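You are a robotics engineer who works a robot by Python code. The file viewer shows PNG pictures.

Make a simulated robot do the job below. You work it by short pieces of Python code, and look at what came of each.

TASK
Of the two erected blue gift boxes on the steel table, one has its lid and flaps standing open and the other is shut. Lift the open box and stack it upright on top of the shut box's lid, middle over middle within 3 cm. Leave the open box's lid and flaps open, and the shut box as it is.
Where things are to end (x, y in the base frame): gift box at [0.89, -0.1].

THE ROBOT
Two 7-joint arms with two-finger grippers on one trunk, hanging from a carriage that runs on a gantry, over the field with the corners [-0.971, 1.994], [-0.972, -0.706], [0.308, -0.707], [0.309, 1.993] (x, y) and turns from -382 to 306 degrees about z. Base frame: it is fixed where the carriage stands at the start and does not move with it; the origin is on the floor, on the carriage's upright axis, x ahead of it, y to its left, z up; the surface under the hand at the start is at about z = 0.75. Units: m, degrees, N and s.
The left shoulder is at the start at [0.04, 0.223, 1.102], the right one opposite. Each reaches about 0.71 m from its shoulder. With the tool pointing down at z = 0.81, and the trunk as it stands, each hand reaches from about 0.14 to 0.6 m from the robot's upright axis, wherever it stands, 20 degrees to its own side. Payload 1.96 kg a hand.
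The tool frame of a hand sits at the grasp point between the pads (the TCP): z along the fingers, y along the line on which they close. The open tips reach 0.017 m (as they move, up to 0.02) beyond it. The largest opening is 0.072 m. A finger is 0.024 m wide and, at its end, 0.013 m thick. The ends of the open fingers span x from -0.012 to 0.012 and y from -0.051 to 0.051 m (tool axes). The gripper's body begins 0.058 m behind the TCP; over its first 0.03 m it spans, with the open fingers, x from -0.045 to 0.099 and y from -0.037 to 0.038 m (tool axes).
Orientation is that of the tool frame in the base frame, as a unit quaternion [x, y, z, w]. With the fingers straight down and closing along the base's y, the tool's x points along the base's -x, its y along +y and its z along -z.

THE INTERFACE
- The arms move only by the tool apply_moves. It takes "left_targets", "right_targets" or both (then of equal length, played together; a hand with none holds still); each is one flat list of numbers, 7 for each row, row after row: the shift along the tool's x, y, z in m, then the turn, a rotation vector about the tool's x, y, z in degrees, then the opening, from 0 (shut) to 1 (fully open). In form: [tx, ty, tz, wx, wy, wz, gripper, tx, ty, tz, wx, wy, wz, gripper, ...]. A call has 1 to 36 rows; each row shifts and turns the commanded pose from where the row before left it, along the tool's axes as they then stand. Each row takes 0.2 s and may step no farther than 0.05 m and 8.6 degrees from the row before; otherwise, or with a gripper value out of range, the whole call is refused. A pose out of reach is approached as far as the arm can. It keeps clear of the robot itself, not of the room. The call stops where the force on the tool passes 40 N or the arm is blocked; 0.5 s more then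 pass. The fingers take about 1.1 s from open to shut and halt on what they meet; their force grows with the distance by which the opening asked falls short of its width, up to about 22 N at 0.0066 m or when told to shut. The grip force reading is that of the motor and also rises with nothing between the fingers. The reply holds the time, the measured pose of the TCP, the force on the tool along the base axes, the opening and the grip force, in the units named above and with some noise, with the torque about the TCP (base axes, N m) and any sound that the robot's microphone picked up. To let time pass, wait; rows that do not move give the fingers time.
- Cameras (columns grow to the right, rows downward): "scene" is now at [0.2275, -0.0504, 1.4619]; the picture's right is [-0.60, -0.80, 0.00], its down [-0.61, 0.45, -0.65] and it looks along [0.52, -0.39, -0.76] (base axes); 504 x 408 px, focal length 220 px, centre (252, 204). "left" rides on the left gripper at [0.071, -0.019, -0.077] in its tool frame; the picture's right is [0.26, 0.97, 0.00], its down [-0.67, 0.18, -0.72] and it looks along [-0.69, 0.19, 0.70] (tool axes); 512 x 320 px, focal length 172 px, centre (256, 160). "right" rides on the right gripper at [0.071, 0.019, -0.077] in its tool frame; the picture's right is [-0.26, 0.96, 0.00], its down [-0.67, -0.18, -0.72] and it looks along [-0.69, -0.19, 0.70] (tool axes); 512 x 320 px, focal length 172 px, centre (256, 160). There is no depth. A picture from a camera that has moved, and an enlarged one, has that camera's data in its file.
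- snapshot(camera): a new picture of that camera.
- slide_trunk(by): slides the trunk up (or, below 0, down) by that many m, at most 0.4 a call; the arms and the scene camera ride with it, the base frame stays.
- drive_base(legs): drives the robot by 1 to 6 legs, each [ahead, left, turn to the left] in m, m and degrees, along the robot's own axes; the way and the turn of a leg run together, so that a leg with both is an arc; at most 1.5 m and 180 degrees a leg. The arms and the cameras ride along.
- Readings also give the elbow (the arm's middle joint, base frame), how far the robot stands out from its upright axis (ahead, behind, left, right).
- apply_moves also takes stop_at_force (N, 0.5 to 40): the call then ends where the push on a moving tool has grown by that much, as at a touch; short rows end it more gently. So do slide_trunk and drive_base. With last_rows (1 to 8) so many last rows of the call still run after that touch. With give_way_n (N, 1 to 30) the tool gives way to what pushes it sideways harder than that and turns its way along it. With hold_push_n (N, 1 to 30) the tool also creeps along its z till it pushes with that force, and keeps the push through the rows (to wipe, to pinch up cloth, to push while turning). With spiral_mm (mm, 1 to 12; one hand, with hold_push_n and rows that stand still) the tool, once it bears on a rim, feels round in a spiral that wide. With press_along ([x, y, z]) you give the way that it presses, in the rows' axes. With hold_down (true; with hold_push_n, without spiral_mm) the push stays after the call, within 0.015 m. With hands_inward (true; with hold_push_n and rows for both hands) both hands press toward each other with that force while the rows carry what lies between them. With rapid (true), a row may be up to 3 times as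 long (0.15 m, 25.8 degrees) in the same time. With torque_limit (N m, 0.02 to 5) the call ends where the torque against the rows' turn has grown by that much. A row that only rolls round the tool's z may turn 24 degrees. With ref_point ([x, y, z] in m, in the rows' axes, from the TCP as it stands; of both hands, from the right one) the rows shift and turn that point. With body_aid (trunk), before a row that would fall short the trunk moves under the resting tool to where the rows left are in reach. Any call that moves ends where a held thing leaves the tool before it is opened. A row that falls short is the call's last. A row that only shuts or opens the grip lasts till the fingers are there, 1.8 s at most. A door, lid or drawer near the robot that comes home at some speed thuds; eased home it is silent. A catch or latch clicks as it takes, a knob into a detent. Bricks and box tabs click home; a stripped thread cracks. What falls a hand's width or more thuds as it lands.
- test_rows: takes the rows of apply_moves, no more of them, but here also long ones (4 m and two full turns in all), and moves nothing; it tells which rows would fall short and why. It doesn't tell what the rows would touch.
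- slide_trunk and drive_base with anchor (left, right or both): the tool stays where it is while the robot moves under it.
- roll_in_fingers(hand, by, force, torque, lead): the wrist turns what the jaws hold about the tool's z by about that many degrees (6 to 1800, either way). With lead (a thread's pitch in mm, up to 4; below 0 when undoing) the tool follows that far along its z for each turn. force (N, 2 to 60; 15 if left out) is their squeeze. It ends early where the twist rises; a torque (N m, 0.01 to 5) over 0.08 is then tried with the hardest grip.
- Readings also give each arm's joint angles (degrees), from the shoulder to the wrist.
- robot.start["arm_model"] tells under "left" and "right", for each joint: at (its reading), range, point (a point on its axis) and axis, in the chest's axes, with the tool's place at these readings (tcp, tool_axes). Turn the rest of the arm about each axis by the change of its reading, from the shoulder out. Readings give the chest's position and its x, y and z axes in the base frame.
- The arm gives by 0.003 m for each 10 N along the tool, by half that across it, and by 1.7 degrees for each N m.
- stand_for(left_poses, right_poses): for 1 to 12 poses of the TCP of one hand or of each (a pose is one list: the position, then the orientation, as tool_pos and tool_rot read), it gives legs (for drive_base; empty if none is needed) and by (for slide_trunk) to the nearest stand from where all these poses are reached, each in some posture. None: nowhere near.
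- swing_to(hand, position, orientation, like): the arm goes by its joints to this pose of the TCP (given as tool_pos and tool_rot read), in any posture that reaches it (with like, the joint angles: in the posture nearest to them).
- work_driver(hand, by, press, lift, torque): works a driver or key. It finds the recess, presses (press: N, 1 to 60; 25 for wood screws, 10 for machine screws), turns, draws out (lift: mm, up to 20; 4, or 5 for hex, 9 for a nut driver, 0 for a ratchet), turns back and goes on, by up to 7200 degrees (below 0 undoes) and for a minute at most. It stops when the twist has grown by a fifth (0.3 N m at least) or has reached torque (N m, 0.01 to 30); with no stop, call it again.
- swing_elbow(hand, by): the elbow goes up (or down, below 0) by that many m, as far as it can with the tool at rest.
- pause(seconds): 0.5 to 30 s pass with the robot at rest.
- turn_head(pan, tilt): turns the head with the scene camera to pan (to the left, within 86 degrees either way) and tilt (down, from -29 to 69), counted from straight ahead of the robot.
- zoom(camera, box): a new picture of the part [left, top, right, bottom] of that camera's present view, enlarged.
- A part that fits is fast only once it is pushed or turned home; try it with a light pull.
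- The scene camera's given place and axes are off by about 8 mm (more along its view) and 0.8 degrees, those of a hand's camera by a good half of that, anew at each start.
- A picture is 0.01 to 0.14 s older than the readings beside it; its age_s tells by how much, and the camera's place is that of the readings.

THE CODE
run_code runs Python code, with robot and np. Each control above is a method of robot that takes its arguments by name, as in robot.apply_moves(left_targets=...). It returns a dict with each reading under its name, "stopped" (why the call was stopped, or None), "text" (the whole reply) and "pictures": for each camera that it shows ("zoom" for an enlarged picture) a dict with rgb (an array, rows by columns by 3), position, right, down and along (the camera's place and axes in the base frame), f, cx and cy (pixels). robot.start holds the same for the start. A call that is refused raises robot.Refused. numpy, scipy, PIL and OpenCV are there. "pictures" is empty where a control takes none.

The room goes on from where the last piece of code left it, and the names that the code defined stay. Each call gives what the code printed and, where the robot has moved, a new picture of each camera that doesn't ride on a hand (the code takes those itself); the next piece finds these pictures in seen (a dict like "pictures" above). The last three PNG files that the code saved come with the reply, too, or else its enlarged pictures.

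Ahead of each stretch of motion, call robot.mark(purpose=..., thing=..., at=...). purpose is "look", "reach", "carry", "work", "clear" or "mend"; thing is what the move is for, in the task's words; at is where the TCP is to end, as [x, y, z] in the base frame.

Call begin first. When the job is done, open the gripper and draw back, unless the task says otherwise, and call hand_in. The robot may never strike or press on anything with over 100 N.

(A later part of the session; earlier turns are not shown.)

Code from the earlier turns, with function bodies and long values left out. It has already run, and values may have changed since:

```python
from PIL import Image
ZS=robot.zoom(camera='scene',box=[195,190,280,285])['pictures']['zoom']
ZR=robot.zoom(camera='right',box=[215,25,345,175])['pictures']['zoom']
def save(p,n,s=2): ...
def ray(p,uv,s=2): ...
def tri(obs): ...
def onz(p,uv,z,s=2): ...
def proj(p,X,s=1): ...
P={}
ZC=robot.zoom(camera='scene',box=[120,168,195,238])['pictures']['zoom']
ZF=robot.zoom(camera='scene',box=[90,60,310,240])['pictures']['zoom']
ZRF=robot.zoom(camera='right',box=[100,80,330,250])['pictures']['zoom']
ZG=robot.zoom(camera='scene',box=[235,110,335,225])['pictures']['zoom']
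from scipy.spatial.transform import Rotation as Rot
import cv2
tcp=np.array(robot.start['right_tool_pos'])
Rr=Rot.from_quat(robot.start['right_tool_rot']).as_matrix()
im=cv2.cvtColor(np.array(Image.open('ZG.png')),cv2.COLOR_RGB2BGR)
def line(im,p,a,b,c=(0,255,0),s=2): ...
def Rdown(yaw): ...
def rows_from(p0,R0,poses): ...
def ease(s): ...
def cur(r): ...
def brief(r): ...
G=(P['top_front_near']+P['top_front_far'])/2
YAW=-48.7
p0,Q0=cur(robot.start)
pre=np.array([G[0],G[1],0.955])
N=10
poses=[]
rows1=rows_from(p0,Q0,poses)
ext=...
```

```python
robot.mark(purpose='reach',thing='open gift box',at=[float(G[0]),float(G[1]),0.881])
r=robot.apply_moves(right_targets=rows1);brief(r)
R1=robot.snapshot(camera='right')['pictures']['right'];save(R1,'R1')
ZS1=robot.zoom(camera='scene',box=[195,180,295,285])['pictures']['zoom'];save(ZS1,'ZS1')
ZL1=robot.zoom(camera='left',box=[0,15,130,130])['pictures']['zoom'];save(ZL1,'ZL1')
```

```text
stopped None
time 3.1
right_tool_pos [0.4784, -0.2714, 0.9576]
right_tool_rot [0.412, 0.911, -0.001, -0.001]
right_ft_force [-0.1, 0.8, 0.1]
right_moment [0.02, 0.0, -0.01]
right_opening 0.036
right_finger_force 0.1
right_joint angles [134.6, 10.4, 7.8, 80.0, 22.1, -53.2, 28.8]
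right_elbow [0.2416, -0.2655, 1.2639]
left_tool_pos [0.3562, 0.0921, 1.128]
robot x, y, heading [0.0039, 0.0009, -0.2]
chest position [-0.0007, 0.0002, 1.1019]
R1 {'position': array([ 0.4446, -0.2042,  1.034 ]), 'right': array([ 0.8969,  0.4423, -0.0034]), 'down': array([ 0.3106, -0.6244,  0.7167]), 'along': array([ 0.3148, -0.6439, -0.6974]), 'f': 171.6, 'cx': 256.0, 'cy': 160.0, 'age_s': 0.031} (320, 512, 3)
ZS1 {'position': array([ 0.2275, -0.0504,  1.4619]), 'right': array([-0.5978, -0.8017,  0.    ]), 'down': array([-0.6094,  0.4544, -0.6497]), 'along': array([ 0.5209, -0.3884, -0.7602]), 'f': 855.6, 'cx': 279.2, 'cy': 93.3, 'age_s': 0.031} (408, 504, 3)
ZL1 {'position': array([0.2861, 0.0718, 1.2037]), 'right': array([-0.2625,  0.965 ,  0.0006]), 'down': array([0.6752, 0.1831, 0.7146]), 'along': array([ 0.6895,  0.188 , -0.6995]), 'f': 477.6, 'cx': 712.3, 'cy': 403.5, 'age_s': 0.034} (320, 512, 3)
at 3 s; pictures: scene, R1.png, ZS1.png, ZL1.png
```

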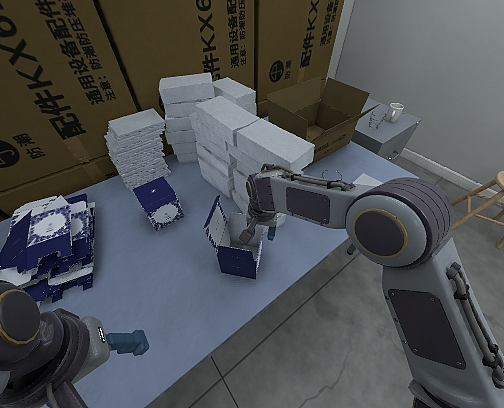

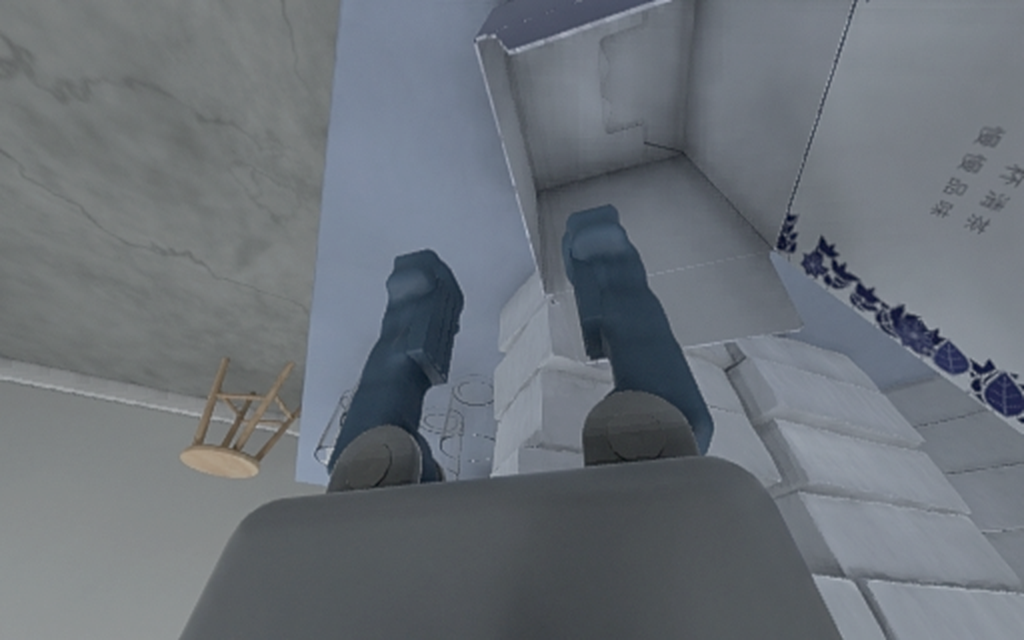

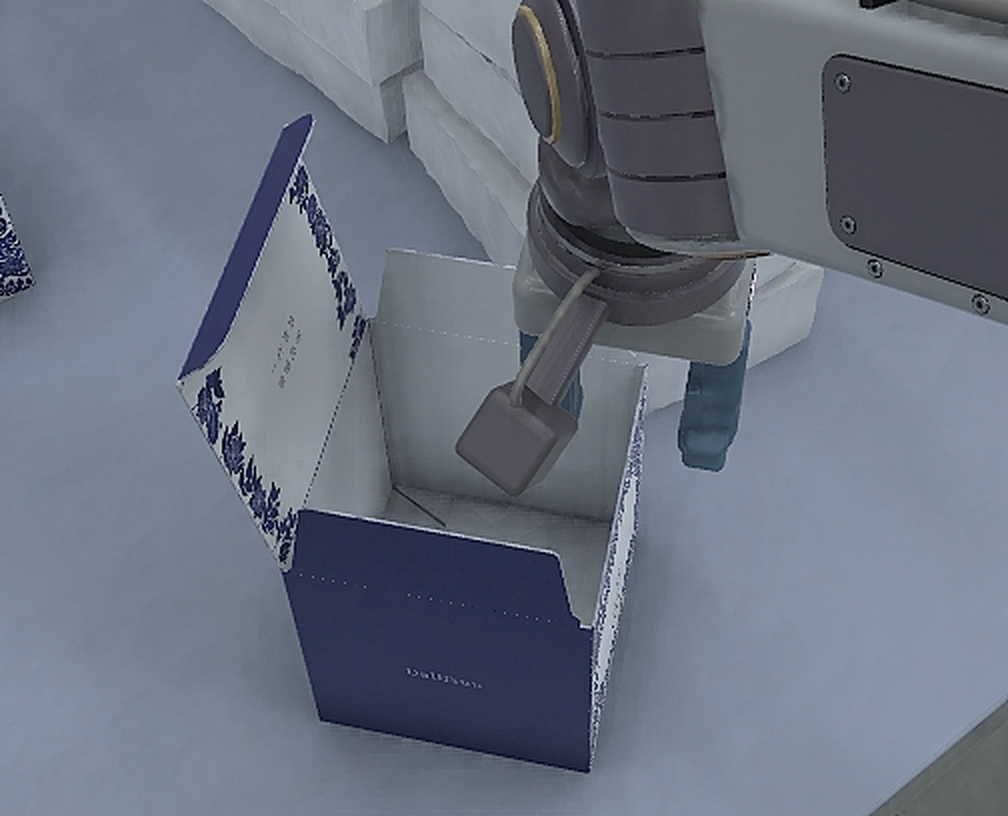

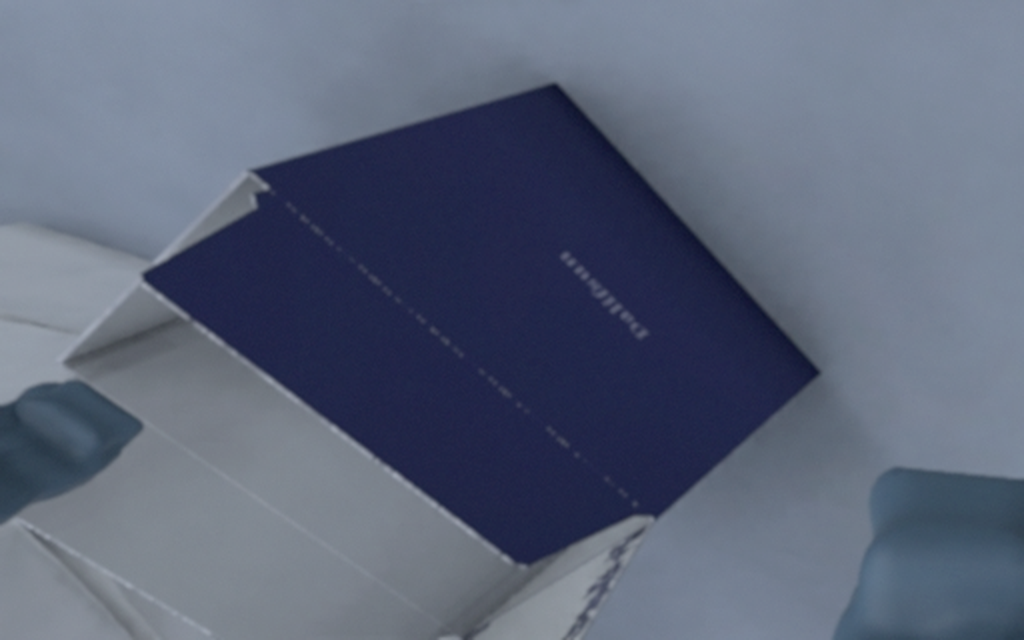

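```python
o={'A':[(R1,(476,40)),(ZR,(469,119))],'D':[(R1,(548,297)),(ZR,(334,340))],'C':[(R1,(775,249)),(ZR,(514,443))],'botC':[(R1,(683,152)),(ZR,(493,333))],'flapN':[(R1,(508,52)),(ZR,(503,178))],'flapFb':[(R1,(802,329)),(ZR,(499,488))]}
for k,v in o.items(): print(k,tri(v))
print('with left',tri([(R1,(476,40)),(ZL1,(248,172))]),tri([(R1,(548,297)),(ZL1,(62,362))]),tri([(R1,(508,52)),(ZL1,(143,276))]))
p1,Q1=cur(r)
for z in (0.884,0.888,0.892):
    A=onz(R1,(476,40),z);D=onz(R1,(548,297),z);C=onz(R1,(775,249),z)
    print(z,A,D,np.linalg.norm(A-D),np.linalg.norm(C-D),'tool',Q1.inv().apply(A-p1),Q1.inv().apply(D-p1))
```

```text
A (array([ 0.4411, -0.2266,  0.8815]), [0.0009, 0.0009])
D (array([ 0.523 , -0.3171,  0.8823]), [0.0005, 0.0005])
C (array([ 0.6135, -0.2361,  0.881 ]), [0.0002, 0.0002])
botC (array([ 0.6214, -0.2383,  0.7299]), [0.0002, 0.0002])
flapN (array([ 0.4501, -0.218 ,  0.935 ]), [0.0013, 0.0013])
flapFb (array([ 0.6016, -0.2468,  0.9345]), [0.001, 0.001])
with left (array([ 0.4387, -0.2259,  0.8902]), [0.0027, 0.0027]) (array([ 0.5139, -0.309 ,  0.8944]), [0.0033, 0.0033]) (array([ 0.4476, -0.2172,  0.9404]), [0.0019, 0.0019])
0.884 [ 0.4408 -0.2254  0.884 ] [ 0.5227 -0.316   0.884 ] 0.12210933157239975 0.11922875464161187 tool [0.0593 0.0023 0.0737] [-0.0628  0.004   0.0735]
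0.888 [ 0.4409 -0.2248  0.888 ] [ 0.5206 -0.313   0.888 ] 0.11885308273046921 0.11604932118450215 tool [0.0597 0.0028 0.0697] [-0.0591  0.0044  0.0695]
0.892 [ 0.441  -0.2242  0.892 ] [ 0.5185 -0.31    0.892 ] 0.1155968338885385 0.11286988772739248 tool [0.0601 0.0032 0.0657] [-0.0555  0.0048  0.0655]
at 3 s; pictures: none, as the robot has not moved
```

```python
n=Rdown(YAW).apply([0,1,0])
gp=np.array([G[0],G[1],0.8805])+0.0015*n
poses=[]
N=5
for i in range(1,N+1):
    b=ease(i/N);poses.append((p1+(gp-p1)*b,Rdown(YAW),0.5-0.15*b))
poses+=[(gp,Rdown(YAW),0.0)]
r=robot.apply_moves(right_targets=rows_from(p1,Q1,poses));brief(r)
R2=robot.snapshot(camera='right')['pictures']['right'];save(R2,'R2')
ZS2=robot.zoom(camera='scene',box=[195,180,295,285])['pictures']['zoom'];save(ZS2,'ZS2')
ZL2=robot.zoom(camera='left',box=[0,15,130,130])['pictures']['zoom'];save(ZL2,'ZL2')
```

```text
stopped None
time 5.2
right_tool_pos [0.4802, -0.2703, 0.8784]
right_tool_rot [0.411, 0.912, 0.002, 0.0]
right_ft_force [0.1, 0.6, 0.1]
right_moment [0.0, -0.03, 0.03]
right_opening 0.0006
right_finger_force 13.4
right_joint angles [123.6, 11.9, 9.0, 78.4, 19.5, -43.9, 29.9]
right_elbow [0.2722, -0.2701, 1.2205]
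left_tool_pos [0.3562, 0.0921, 1.128]
robot x, y, heading [0.0039, 0.0009, -0.2]
chest position [-0.0007, 0.0002, 1.1019]
R2 {'position': array([ 0.4479, -0.2053,  0.9554]), 'right': array([0.8973, 0.4414, 0.002 ]), 'down': array([ 0.3076, -0.6284,  0.7146]), 'along': array([ 0.3167, -0.6406, -0.6996]), 'f': 171.6, 'cx': 256.0, 'cy': 160.0, 'age_s': 0.047} (320, 512, 3)
ZS2 {'position': array([ 0.2275, -0.0503,  1.4619]), 'right': array([-0.5977, -0.8017,  0.    ]), 'down': array([-0.6094,  0.4544, -0.6497]), 'along': array([ 0.5209, -0.3884, -0.7602]), 'f': 855.6, 'cx': 279.2, 'cy': 93.3, 'age_s': 0.014} (408, 504, 3)
ZL2 {'position': array([0.286 , 0.0718, 1.2037]), 'right': array([-0.2625,  0.965 ,  0.0007]), 'down': array([0.6752, 0.1831, 0.7146]), 'along': array([ 0.6895,  0.188 , -0.6995]), 'f': 477.6, 'cx': 712.3, 'cy': 403.5, 'age_s': 0.017} (320, 512, 3)
at 5 s; pictures: scene, R2.png, ZS2.png, ZL2.png
```

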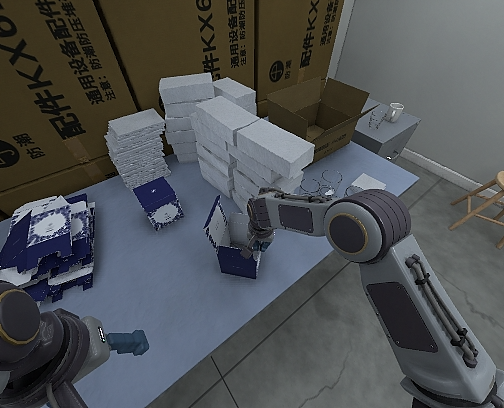

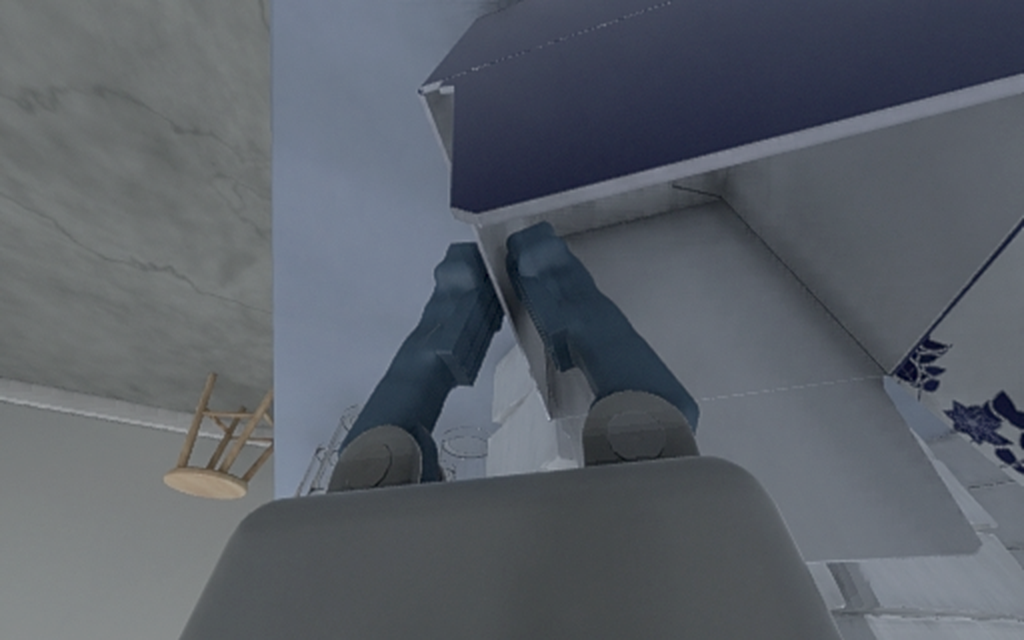

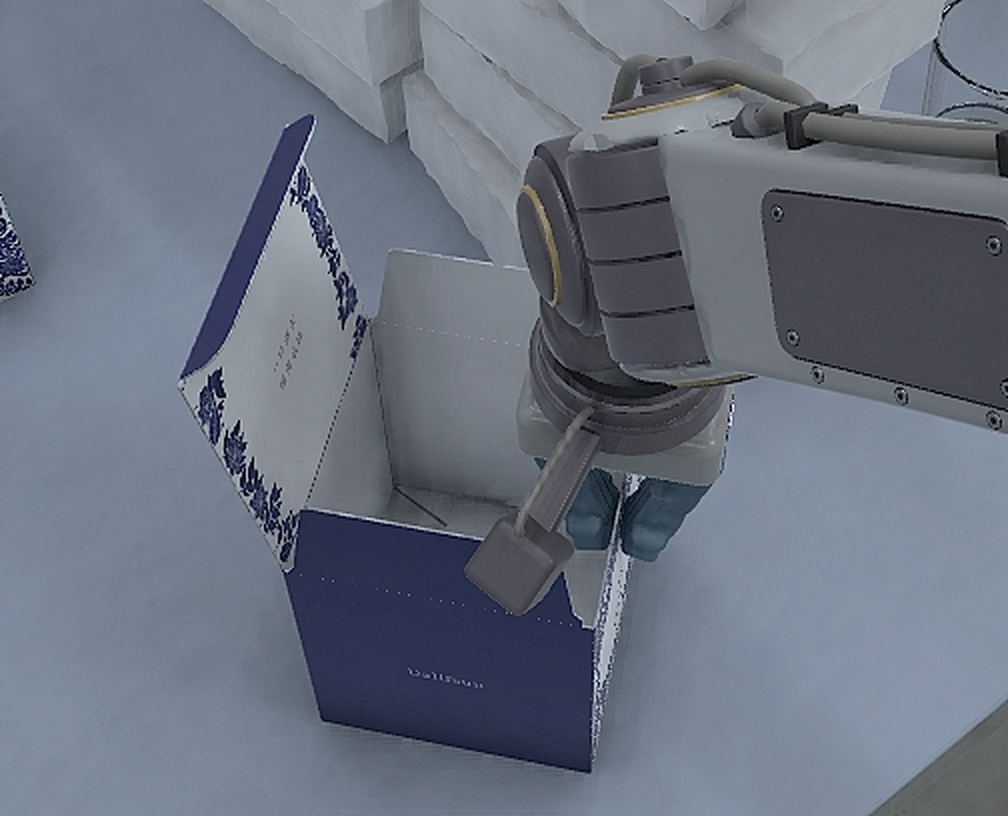

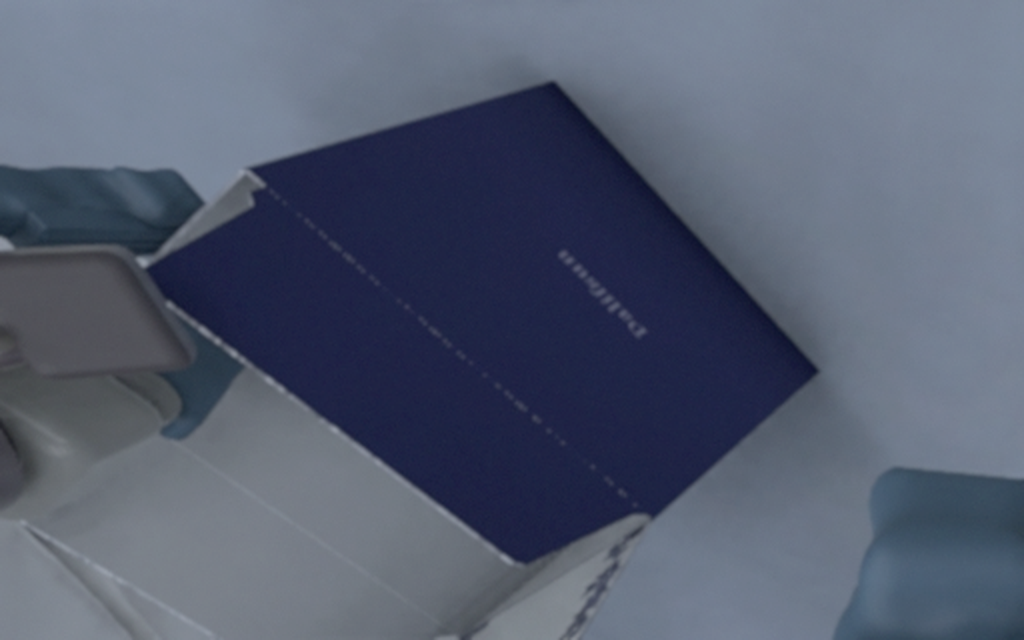

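```python
pc=gp.copy();pc[2]=0.8785   # commanded pose now
Qc=Rdown(YAW)
HALF=0.0585
c0=pc+HALF*Qc.apply([0,1,0]);print('centre',c0)
c1=np.array([0.575,-0.210,1.052]);YAW2=-89.7
N=13;poses=[]
for i in range(1,N+1):
    s=i/N;bz=ease(min(1,s/0.9));bh=ease((s-0.15)/0.85)
    Q=Rdown(YAW+(YAW2-YAW)*bh)
    c=np.array([*(c0[:2]+(c1[:2]-c0[:2])*bh),c0[2]+(c1[2]-c0[2])*bz])
    poses.append((c-HALF*Q.apply([0,1,0]),Q,0.0))
rows=rows_from(pc,Qc,poses)
t=robot.test_rows(right_targets=rows)['text'];print(t)
assert 'every row' in t
robot.mark(purpose='carry',thing='open gift box',at=[0.828,-0.097,1.015])
r=robot.apply_moves(right_targets=rows);brief(r)
pc,Qc=poses[-1][0],poses[-1][1];print(pc)
R3=robot.snapshot(camera='right')['pictures']['right'];save(R3,'R3')
ZS3=robot.zoom(camera='scene',box=[120,130,290,270])['pictures']['zoom'];save(ZS3,'ZS3')
L3=robot.snapshot(camera='left')['pictures']['left'];save(L3,'L3')
```

```text
centre [ 0.5242 -0.2316  0.8785]
every row is in reach
stopped None
time 8.2
right_tool_pos [0.5158, -0.2098, 1.0519]
right_tool_rot [0.705, 0.709, 0.0, -0.001]
right_ft_force [-0.2, 0.5, -0.3]
right_moment [0.02, 0.02, 0.02]
right_opening 0.0011
right_finger_force 16.9
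right_joint angles [131.1, -1.2, 12.2, 52.3, 38.0, -76.5, 61.4]
right_elbow [0.2514, -0.2119, 1.2534]
left_tool_pos [0.3562, 0.0921, 1.128]
robot x, y, heading [0.0039, 0.0009, -0.2]
chest position [-0.0007, 0.0002, 1.1019]
[ 0.5165 -0.2103  1.052 ]
R3 {'position': array([ 0.5338, -0.1381,  1.1303]), 'right': array([ 0.9666, -0.2562, -0.0007]), 'down': array([-0.1787, -0.6761,  0.7149]), 'along': array([-0.1837, -0.6909, -0.6993]), 'f': 171.6, 'cx': 256.0, 'cy': 160.0, 'age_s': 0.049} (320, 512, 3)
ZS3 {'position': array([ 0.2275, -0.0503,  1.4619]), 'right': array([-0.5978, -0.8017,  0.    ]), 'down': array([-0.6094,  0.4544, -0.6497]), 'along': array([ 0.5209, -0.3884, -0.7602]), 'f': 641.7, 'cx': 389.0, 'cy': 215.7, 'age_s': 0.016} (408, 504, 3)
L3 {'position': array([0.286 , 0.0718, 1.2037]), 'right': array([-0.2624,  0.965 ,  0.001 ]), 'down': array([0.6751, 0.1828, 0.7148]), 'along': array([ 0.6895,  0.1882, -0.6993]), 'f': 171.6, 'cx': 256.0, 'cy': 160.0, 'age_s': 0.019} (320, 512, 3)
at 8 s; pictures: scene, R3.png, ZS3.png, L3.png
```

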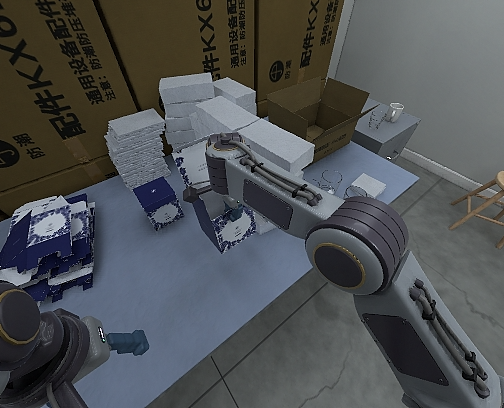

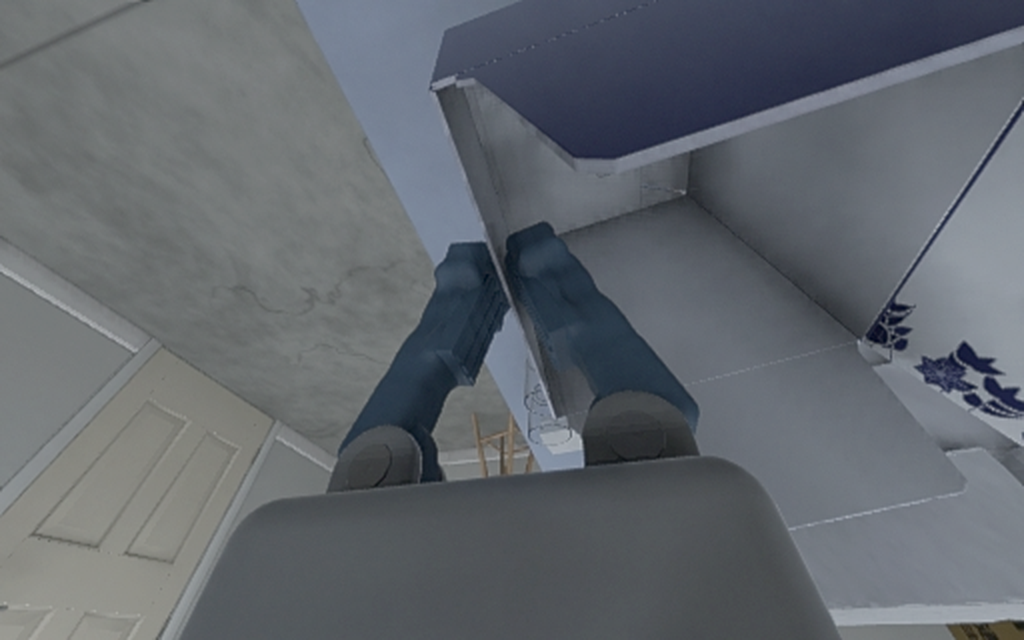

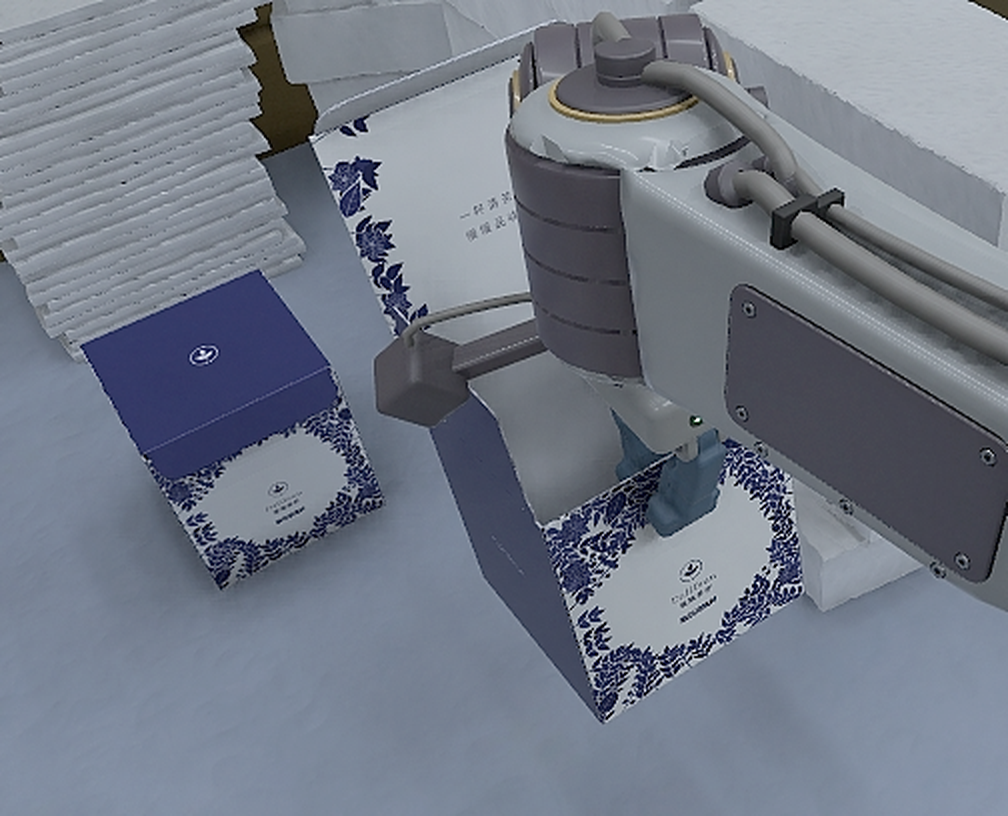

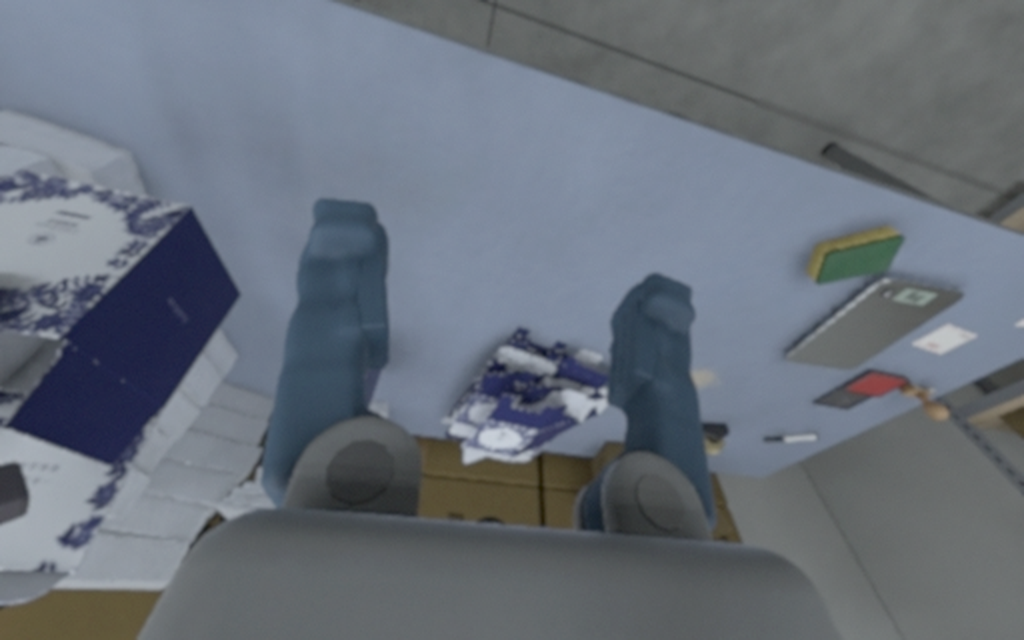

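```python
from scipy.optimize import least_squares
W=0.118;Dp=0.117;H=0.136
M={'A':[W/2,0,0],'D':[-W/2,0,0],'B':[W/2,Dp,0],'C':[-W/2,Dp,0],'a':[W/2,0,H],'d':[-W/2,0,H],'b':[W/2,Dp,H],'c':[-W/2,Dp,H]}
def fit(obs,p,Q,x0=None):
    def f(x):
        Rb=Rot.from_rotvec(x[3:]);e=[]
        for cam,k,uv in obs:
            X=p+Q.apply(x[:3]+Rb.apply(M[k]));o,d=ray(cam,uv)
            e+=list(np.cross(d,X-o))
        return np.array(e)
    s=least_squares(f,np.array([0,0,-0.01,0,0,0]) if x0 is None else x0)
    return s.x,np.round(np.linalg.norm(s.fun.reshape(-1,3),axis=1),4)
p2=np.array([0.4802,-0.2703,0.8784]);Q2=Rdown(YAW)
o2=[(R2,'A',(420,92)),(R2,'D',(552,418)),(R2,'C',(887,376)),(R2,'c',(720,197)),(R2,'a',(478,18))]
x,e=fit(o2,p2,Q2);print('table, hand cam',x[:3],np.degrees(x[3:]),e)
p3,Q3=cur(r)
o3=[(R3,'A',(431,89)),(R3,'D',(558,418)),(R3,'C',(858,341)),(R3,'c',(687,193)),(R3,'a',(445,31))]
x,e=fit(o3,p3,Q3);print('lifted, hand cam',x[:3],np.degrees(x[3:]),e)
o3b=[(ZS3,'A',(541,526)),(ZS3,'a',(603,723)),(ZS3,'d',(803,595)),(ZS3,'b',(484,577)),(L3,'a',(192,208)),(L3,'b',(240,294)),(L3,'A',(64,340)),(L3,'B',(127,463))]
x,e=fit(o3b,p3,Q3);print('lifted, others',x[:3],np.degrees(x[3:]),e)
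x,e=fit(o3+o3b,p3,Q3);print('lifted, all',x[:3],np.degrees(x[3:]),e)
for k in 'abcd': print(k,p3+Q3.apply(x[:3]+Rot.from_rotvec(x[3:]).apply(M[k])))
```

```text
table, hand cam [ 0.001   0.0001 -0.0075] [-0.3079 -0.5455 -0.3038] [0.0003 0.0009 0.0001 0.0008 0.0007]
lifted, hand cam [ 0.0022  0.0016 -0.0088] [ 7.0078 -0.6349 -0.5465] [0.0001 0.0008 0.001  0.0013 0.0011]
lifted, others [ 0.0098 -0.0202 -0.0352] [ 4.512  -1.2824  0.1517] [0.0062 0.0063 0.0042 0.0055 0.0054 0.0136 0.0123 0.0224]
lifted, all [-0.0017 -0.0023 -0.0174] [ 6.1543  1.4824 -0.8328] [0.0084 0.0089 0.009  0.0014 0.003  0.0022 0.0034 0.0014 0.0059 0.006
 0.0104 0.0061 0.0351]
a [ 0.4976 -0.149   0.9358]
b [ 0.6139 -0.1465  0.9232]
c [ 0.6161 -0.2644  0.9199]
d [ 0.4998 -0.267   0.9325]
at 8 s; pictures: none, as the robot has not moved
```

```python
o3c=[o for o in o3b if not (o[0] is L3 and o[1]=='B')]
x,e=fit(o3+o3c,p3,Q3);print('lifted, all',x[:3],np.degrees(x[3:]),e)
for k in 'abcd': print(k,p3+Q3.apply(x[:3]+Rot.from_rotvec(x[3:]).apply(M[k])))
r=robot.pause(seconds=1.0);brief(r)
R4=robot.snapshot(camera='right')['pictures']['right'];save(R4,'R4')
def track(a,b,uv,h=12):
    ga=cv2.cvtColor(a['rgb'],cv2.COLOR_RGB2GRAY);gb=cv2.cvtColor(b['rgb'],cv2.COLOR_RGB2GRAY)
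    pt=np.array([[uv]],np.float32)/2
    q,st,er=cv2.calcOpticalFlowPyrLK(ga,gb,pt,None,winSize=(21,21),maxLevel=2)
    return (q-pt).ravel()*2
print([track(R3,R4,uv) for uv in [(431,89),(890,330),(945,370),(687,193),(580,162)]])
```

```text
lifted, all [-0.0013  0.0018 -0.0103] [ 7.4484 -0.2903 -0.7678] [0.0039 0.0028 0.0023 0.0022 0.0036 0.001  0.0021 0.0011 0.0011 0.0037
 0.0058 0.0032]
a [ 0.4987 -0.1529  0.9272]
b [ 0.6146 -0.1507  0.9118]
c [ 0.6169 -0.2686  0.9122]
d [ 0.5009 -0.2708  0.9275]
stopped None
time 9.2
right_tool_pos [0.5158, -0.2097, 1.0519]
right_tool_rot [0.705, 0.709, 0.0, -0.001]
right_ft_force [0.1, -0.9, -0.1]
right_moment [0.0, 0.03, 0.03]
right_opening 0.0011
right_finger_force 17.2
right_joint angles [131.1, -1.2, 12.2, 52.4, 38.1, -76.5, 61.4]
right_elbow [0.2514, -0.2119, 1.2534]
left_tool_pos [0.3562, 0.0921, 1.128]
robot x, y, heading [0.0039, 0.0009, -0.2]
chest position [-0.0007, 0.0002, 1.1019]
R4 {'position': array([ 0.5338, -0.138 ,  1.1303]), 'right': array([ 0.9667, -0.2562, -0.0005]), 'down': array([-0.1788, -0.6762,  0.7146]), 'along': array([-0.1835, -0.6907, -0.6995]), 'f': 171.6, 'cx': 256.0, 'cy': 160.0, 'age_s': 0.044} (320, 512, 3)
[array([ 0.3132, -0.0918], dtype=float32), array([-0.7056, -0.5796], dtype=float32), array([-0.6592, -0.9193], dtype=float32), array([-0.4718, -0.1065], dtype=float32), array([ 1.9921, -1.2353], dtype=float32)]
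at 9 s; pictures: scene, R4.png
```

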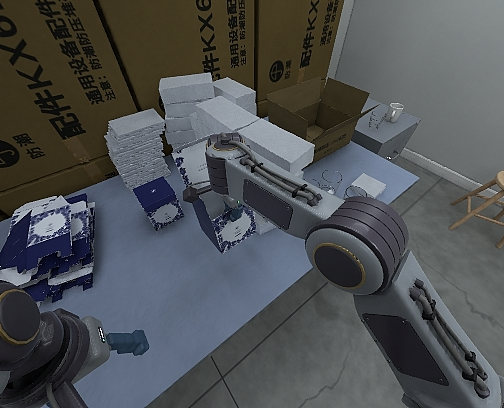

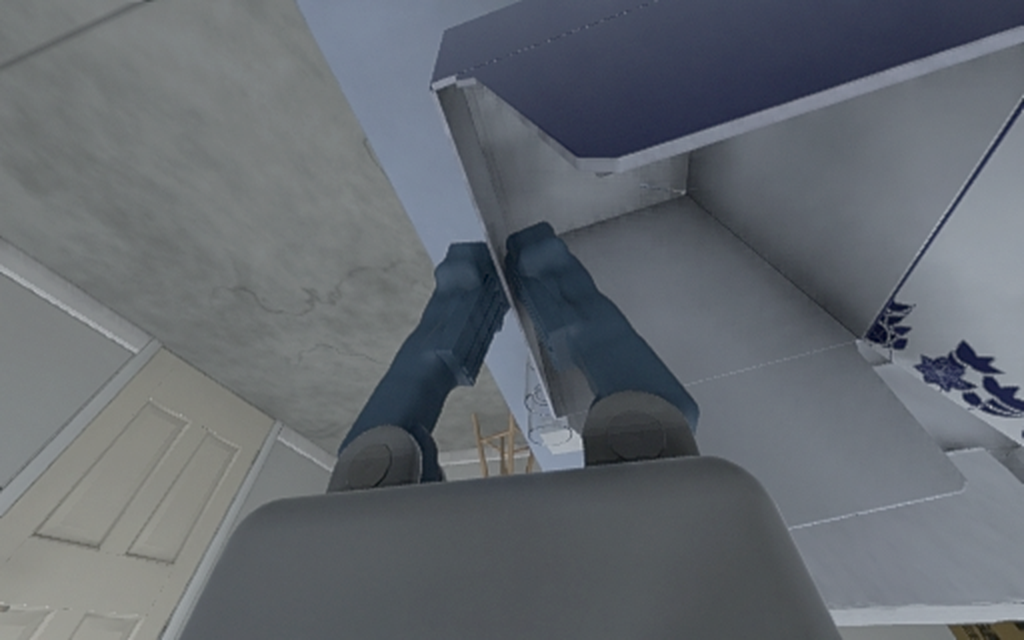

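```python
robot.mark(purpose='carry',thing='open gift box',at=[0.828,-0.097,1.015])
r=robot.drive_base(legs=[[0.27,0.114,0.0]]);brief(r)
R5=robot.snapshot(camera='right')['pictures']['right'];save(R5,'R5')
S5=robot.snapshot(camera='scene')['pictures']['scene']
u=proj(S5,[0.86,-0.097,0.95]);print(u)
ZS5=robot.zoom(camera='scene',box=[int(u[0]-70),int(u[1]-70),int(u[0]+70),int(u[1]+60)])['pictures']['zoom'];save(ZS5,'ZS5')
ZL5=robot.zoom(camera='left',box=[0,80,200,260])['pictures']['zoom'];save(ZL5,'ZL5')
```

```text
stopped None
time 11.5
right_tool_pos [0.793, -0.0998, 1.0523]
right_tool_rot [0.707, 0.707, 0.001, -0.001]
right_ft_force [0.9, 0.2, 0.3]
right_moment [-0.02, -0.02, 0.0]
right_opening 0.0011
right_finger_force 17.4
right_joint angles [131.1, -1.2, 12.2, 52.4, 38.1, -76.5, 61.4]
right_elbow [0.5281, -0.0994, 1.2513]
left_tool_pos [0.6345, 0.2047, 1.1276]
robot x, y, heading [0.2797, 0.1131, -0.1]
chest position [0.2793, 0.1135, 1.1028]
R5 {'position': array([ 0.8114, -0.0285,  1.1317]), 'right': array([ 0.965 , -0.262 , -0.0016]), 'down': array([-0.1824, -0.6761,  0.7139]), 'along': array([-0.1882, -0.6886, -0.7002]), 'f': 171.6, 'cx': 256.0, 'cy': 160.0, 'age_s': 0.049} (320, 512, 3)
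[222.136  219.4543]
ZS5 {'position': array([0.5053, 0.0619, 1.4619]), 'right': array([-0.6012, -0.7991, -0.0002]), 'down': array([-0.6073,  0.4571, -0.6498]), 'along': array([ 0.5193, -0.3905, -0.7601]), 'f': 691.1, 'cx': 346.2, 'cy': 172.6, 'age_s': 0.016} (408, 504, 3)
ZL5 {'position': array([0.5632, 0.1829, 1.2051]), 'right': array([-0.258 ,  0.9661,  0.0001]), 'down': array([0.6748, 0.1801, 0.7156]), 'along': array([ 0.6914,  0.1847, -0.6985]), 'f': 305.1, 'cx': 455.1, 'cy': 142.2, 'age_s': 0.019} (320, 512, 3)
at 12 s; pictures: scene, R5.png, ZS5.png, ZL5.png
```

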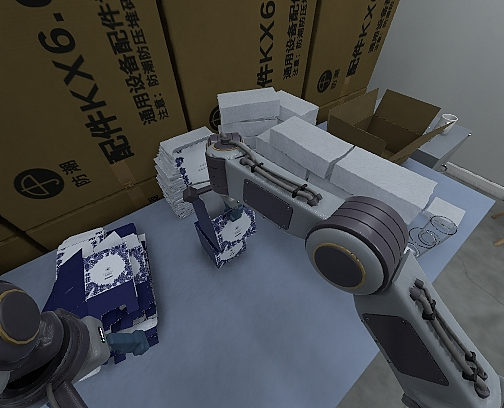

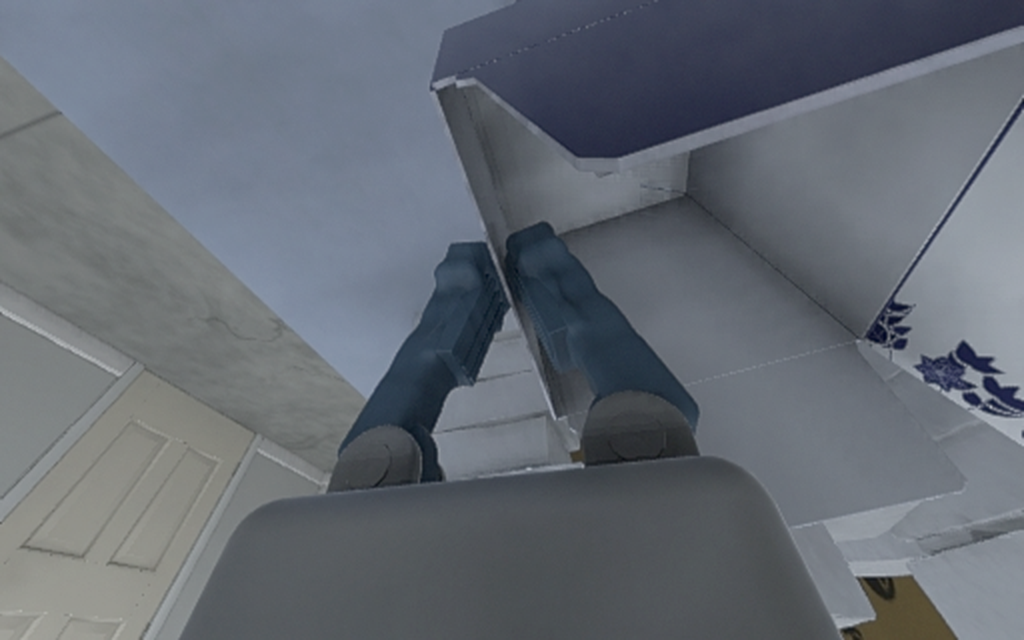

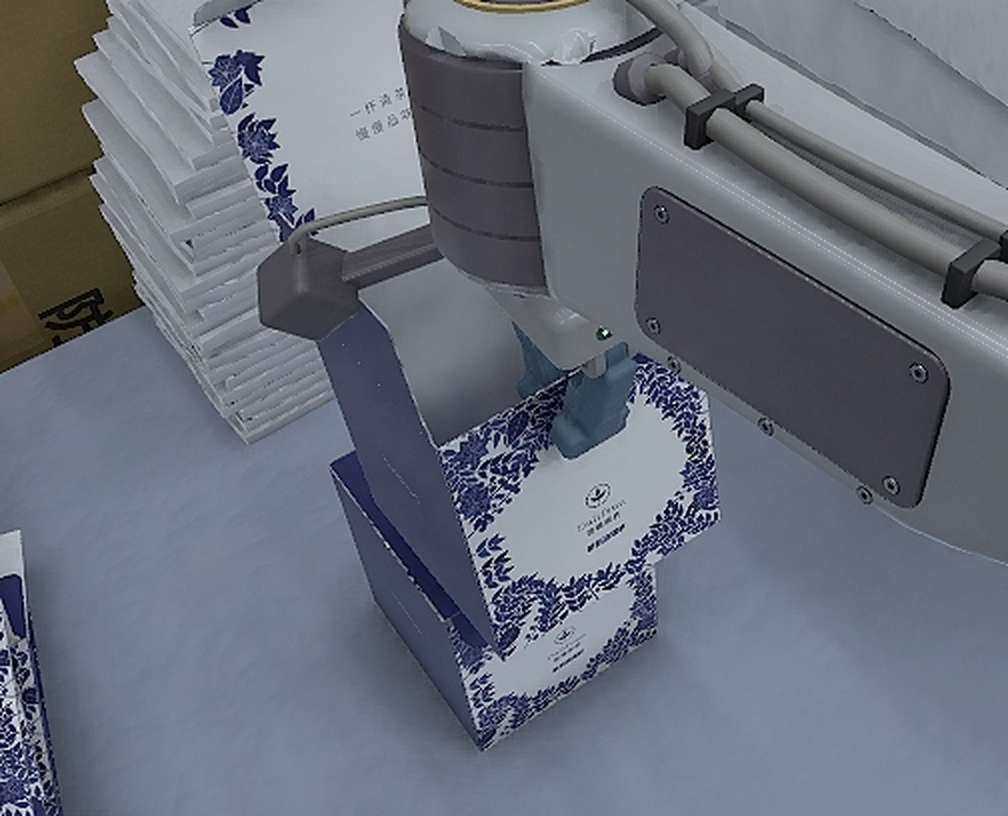

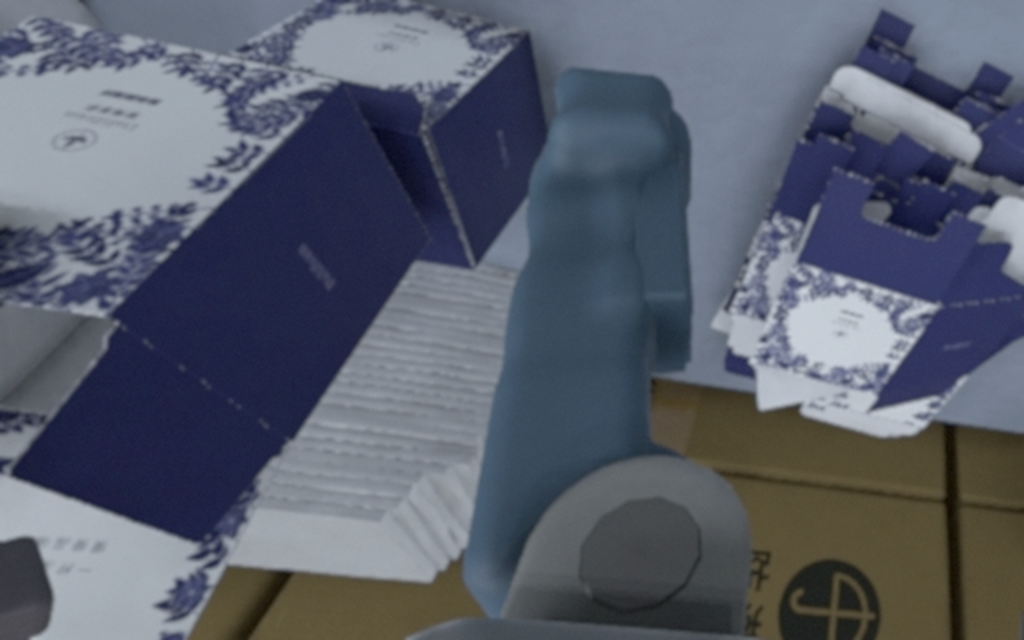

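```python
sh={'bot_front_left':[(ZC,(492,739)),(ZS5,(483,751)),(ZL5,(527,31))],
'bot_front_right':[(ZC,(820,566)),(ZS5,(657,633))],
'lid_back_left':[(ZC,(210,247)),(ZS5,(330,466)),(ZL5,(473,266))],
'lid_front_left':[(ZC,(333,465)),(ZS5,(444,619)),(ZL5,(420,133))],
}
for k,o in sh.items():
    print(k,tri(o), tri(o[1:]) if len(o)>2 else '')
print('bot_back_left',onz(ZS5,(376,598),0.753))
hb={'a':[(ZS5,(500,657)),(ZL5,(343,83))],'b':[(ZS5,(374,500)),(ZL5,(430,238))],'A':[(ZS5,(436,446)),(ZL5,(110,317))]}
for k,o in hb.items(): print(k,tri(o))
p5,Q5=cur(r)
o5=[(R5,'A',(431,89)),(R5,'D',(558,418)),(R5,'C',(858,340)),(R5,'c',(686,193)),(R5,'a',(445,31)),(ZS5,'a',(500,657)),(ZL5,'a',(343,83)),(ZL5,'b',(430,238)),(ZS5,'A',(436,446)),(ZL5,'A',(110,317)),(ZS5,'d',(720,518)),(ZL5,'B',(291,440))]
x5,e=fit(o5,p5,Q5);print(x5[:3],np.degrees(x5[3:]),e)
for k in 'abcdA': print(k,p5+Q5.apply(x5[:3]+Rot.from_rotvec(x5[3:]).apply(M[k])))
```

```text
bot_front_left (array([ 0.822 , -0.0386,  0.7567]), [0.0033, 0.0035, 0.0022]) (array([ 0.8213, -0.0384,  0.7611]), [0.0023, 0.0023])
bot_front_right (array([ 0.8326, -0.1575,  0.7422]), [0.0016, 0.0016]) 
lid_back_left (array([ 0.9358, -0.0375,  0.8927]), [0.0024, 0.0037, 0.0025]) (array([ 0.9354, -0.0374,  0.8949]), [0.0028, 0.0028])
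lid_front_left (array([ 0.8227, -0.0387,  0.8965]), [0.0031, 0.0048, 0.0031]) (array([ 0.8219, -0.0381,  0.9002]), [0.0036, 0.0036])
bot_back_left [ 0.9456 -0.0381  0.753 ]
a (array([ 0.7732, -0.0417,  0.9333]), [0.0035, 0.0035])
b (array([ 0.8868, -0.0405,  0.9191]), [0.0027, 0.0027])
A (array([ 0.7891, -0.0412,  1.0675]), [0.0026, 0.0026])
[-0.0022  0.0011 -0.0103] [ 7.3748  0.1061 -0.7095] [0.0045 0.0022 0.0027 0.0019 0.0034 0.0035 0.0045 0.0049 0.0023 0.0042
 0.0019 0.0052]
a [ 0.7759 -0.0425  0.9281]
b [ 0.8919 -0.041   0.9131]
c [ 0.8934 -0.159   0.9124]
d [ 0.7774 -0.1605  0.9274]
A [ 0.7934 -0.043   1.0629]
at 12 s; pictures: none, as the robot has not moved
```

```python
Rb=Rot.from_rotvec(x5[3:])
bc_tool=x5[:3]+Rb.apply([0,Dp/2,H])
b0=p5+Q5.apply(bc_tool);print(b0)
Rbox=Q5*Rb;print('box axes',Rbox.as_matrix())
# wanted box attitude: square to the shut box, back 1.5 deg lower like its lid
Rwant=Rdown(-89.6)*Rot.from_euler('x',1.5,degrees=True)
Qf=Rwant*Rb.inv();dw=(Q5.inv()*Qf).as_rotvec();print(np.degrees(dw))
b1=np.array([0.8845,-0.098,0.900])
N=8;poses=[]
for i in range(1,N+1):
    s=i/N;bh=ease(min(1,s/0.85));bz=ease((s-0.25)/0.75)
    Q=Q5*Rot.from_rotvec(dw*bh)
    b=np.array([*(b0[:2]+(b1[:2]-b0[:2])*bh),b0[2]+(b1[2]-b0[2])*bz])
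    poses.append((b-Q.apply(bc_tool),Q,0.0))
rows=rows_from(p5,Q5,poses);print(poses[-1][0])
pf=poses[-1][0]
t=robot.test_rows(right_targets=rows_from(p5,Q5,poses+[(pf+[0,0,-0.012],Qf,0),(pf+[-0.005,0,0.06],Qf,0.4),(pf+[-0.12,0,0.11],Qf,1)]))['text'];print(t)
assert 'every row' in t
robot.mark(purpose='carry',thing='open gift box',at=[float(pf[0]),float(pf[1]),float(pf[2]-0.008)])
r=robot.apply_moves(right_targets=rows);brief(r)
pc,Qc=pf,Qf
R6=robot.snapshot(camera='right')['pictures']['right'];save(R6,'R6')
ZS6=robot.zoom(camera='scene',box=[175,190,275,275])['pictures']['zoom'];save(ZS6,'ZS6')
ZL6=robot.zoom(camera='left',box=[30,80,170,190])['pictures']['zoom'];save(ZL6,'ZL6')
```

```text
[ 0.8347 -0.1007  0.9202]
box axes [[-0.0122  0.9917 -0.1284]
 [ 0.9999  0.0128  0.0039]
 [ 0.0055 -0.1283 -0.9917]]
[-5.8756 -0.2568  0.2999]
[ 0.8296 -0.0962  1.0271]
every row is in reach
stopped None
time 13.5
right_tool_pos [0.8311, -0.0948, 1.0271]
right_tool_rot [0.707, 0.705, 0.035, 0.037]
right_ft_force [-0.1, -0.2, -0.7]
right_moment [0.0, 0.04, 0.0]
right_opening 0.0011
right_finger_force 17.4
right_joint angles [123.5, -1.8, 12.9, 43.8, 35.2, -71.1, 63.8]
right_elbow [0.5511, -0.0955, 1.224]
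left_tool_pos [0.6347, 0.2047, 1.1275]
robot x, y, heading [0.2801, 0.1133, -0.1]
chest position [0.2795, 0.1136, 1.1028]
R6 {'position': array([ 0.8408, -0.023 ,  1.1071]), 'right': array([ 0.9597, -0.2634,  0.0977]), 'down': array([-0.2553, -0.6726,  0.6946]), 'along': array([-0.1172, -0.6915, -0.7128]), 'f': 171.6, 'cx': 256.0, 'cy': 160.0, 'age_s': 0.023} (320, 512, 3)
ZS6 {'position': array([0.5055, 0.062 , 1.4619]), 'right': array([-0.6012, -0.7991,  0.    ]), 'down': array([-0.6075,  0.457 , -0.6497]), 'along': array([ 0.5192, -0.3906, -0.7602]), 'f': 1056.9, 'cx': 381.6, 'cy': 67.2, 'age_s': 0.023} (408, 504, 3)
ZL6 {'position': array([0.5635, 0.1829, 1.205 ]), 'right': array([-0.2579,  0.9661,  0.0001]), 'down': array([0.675 , 0.1801, 0.7155]), 'along': array([ 0.6913,  0.1846, -0.6987]), 'f': 499.3, 'cx': 709.8, 'cy': 232.7, 'age_s': 0.026} (320, 512, 3)
at 13 s; pictures: scene, R6.png, ZS6.png, ZL6.png
```

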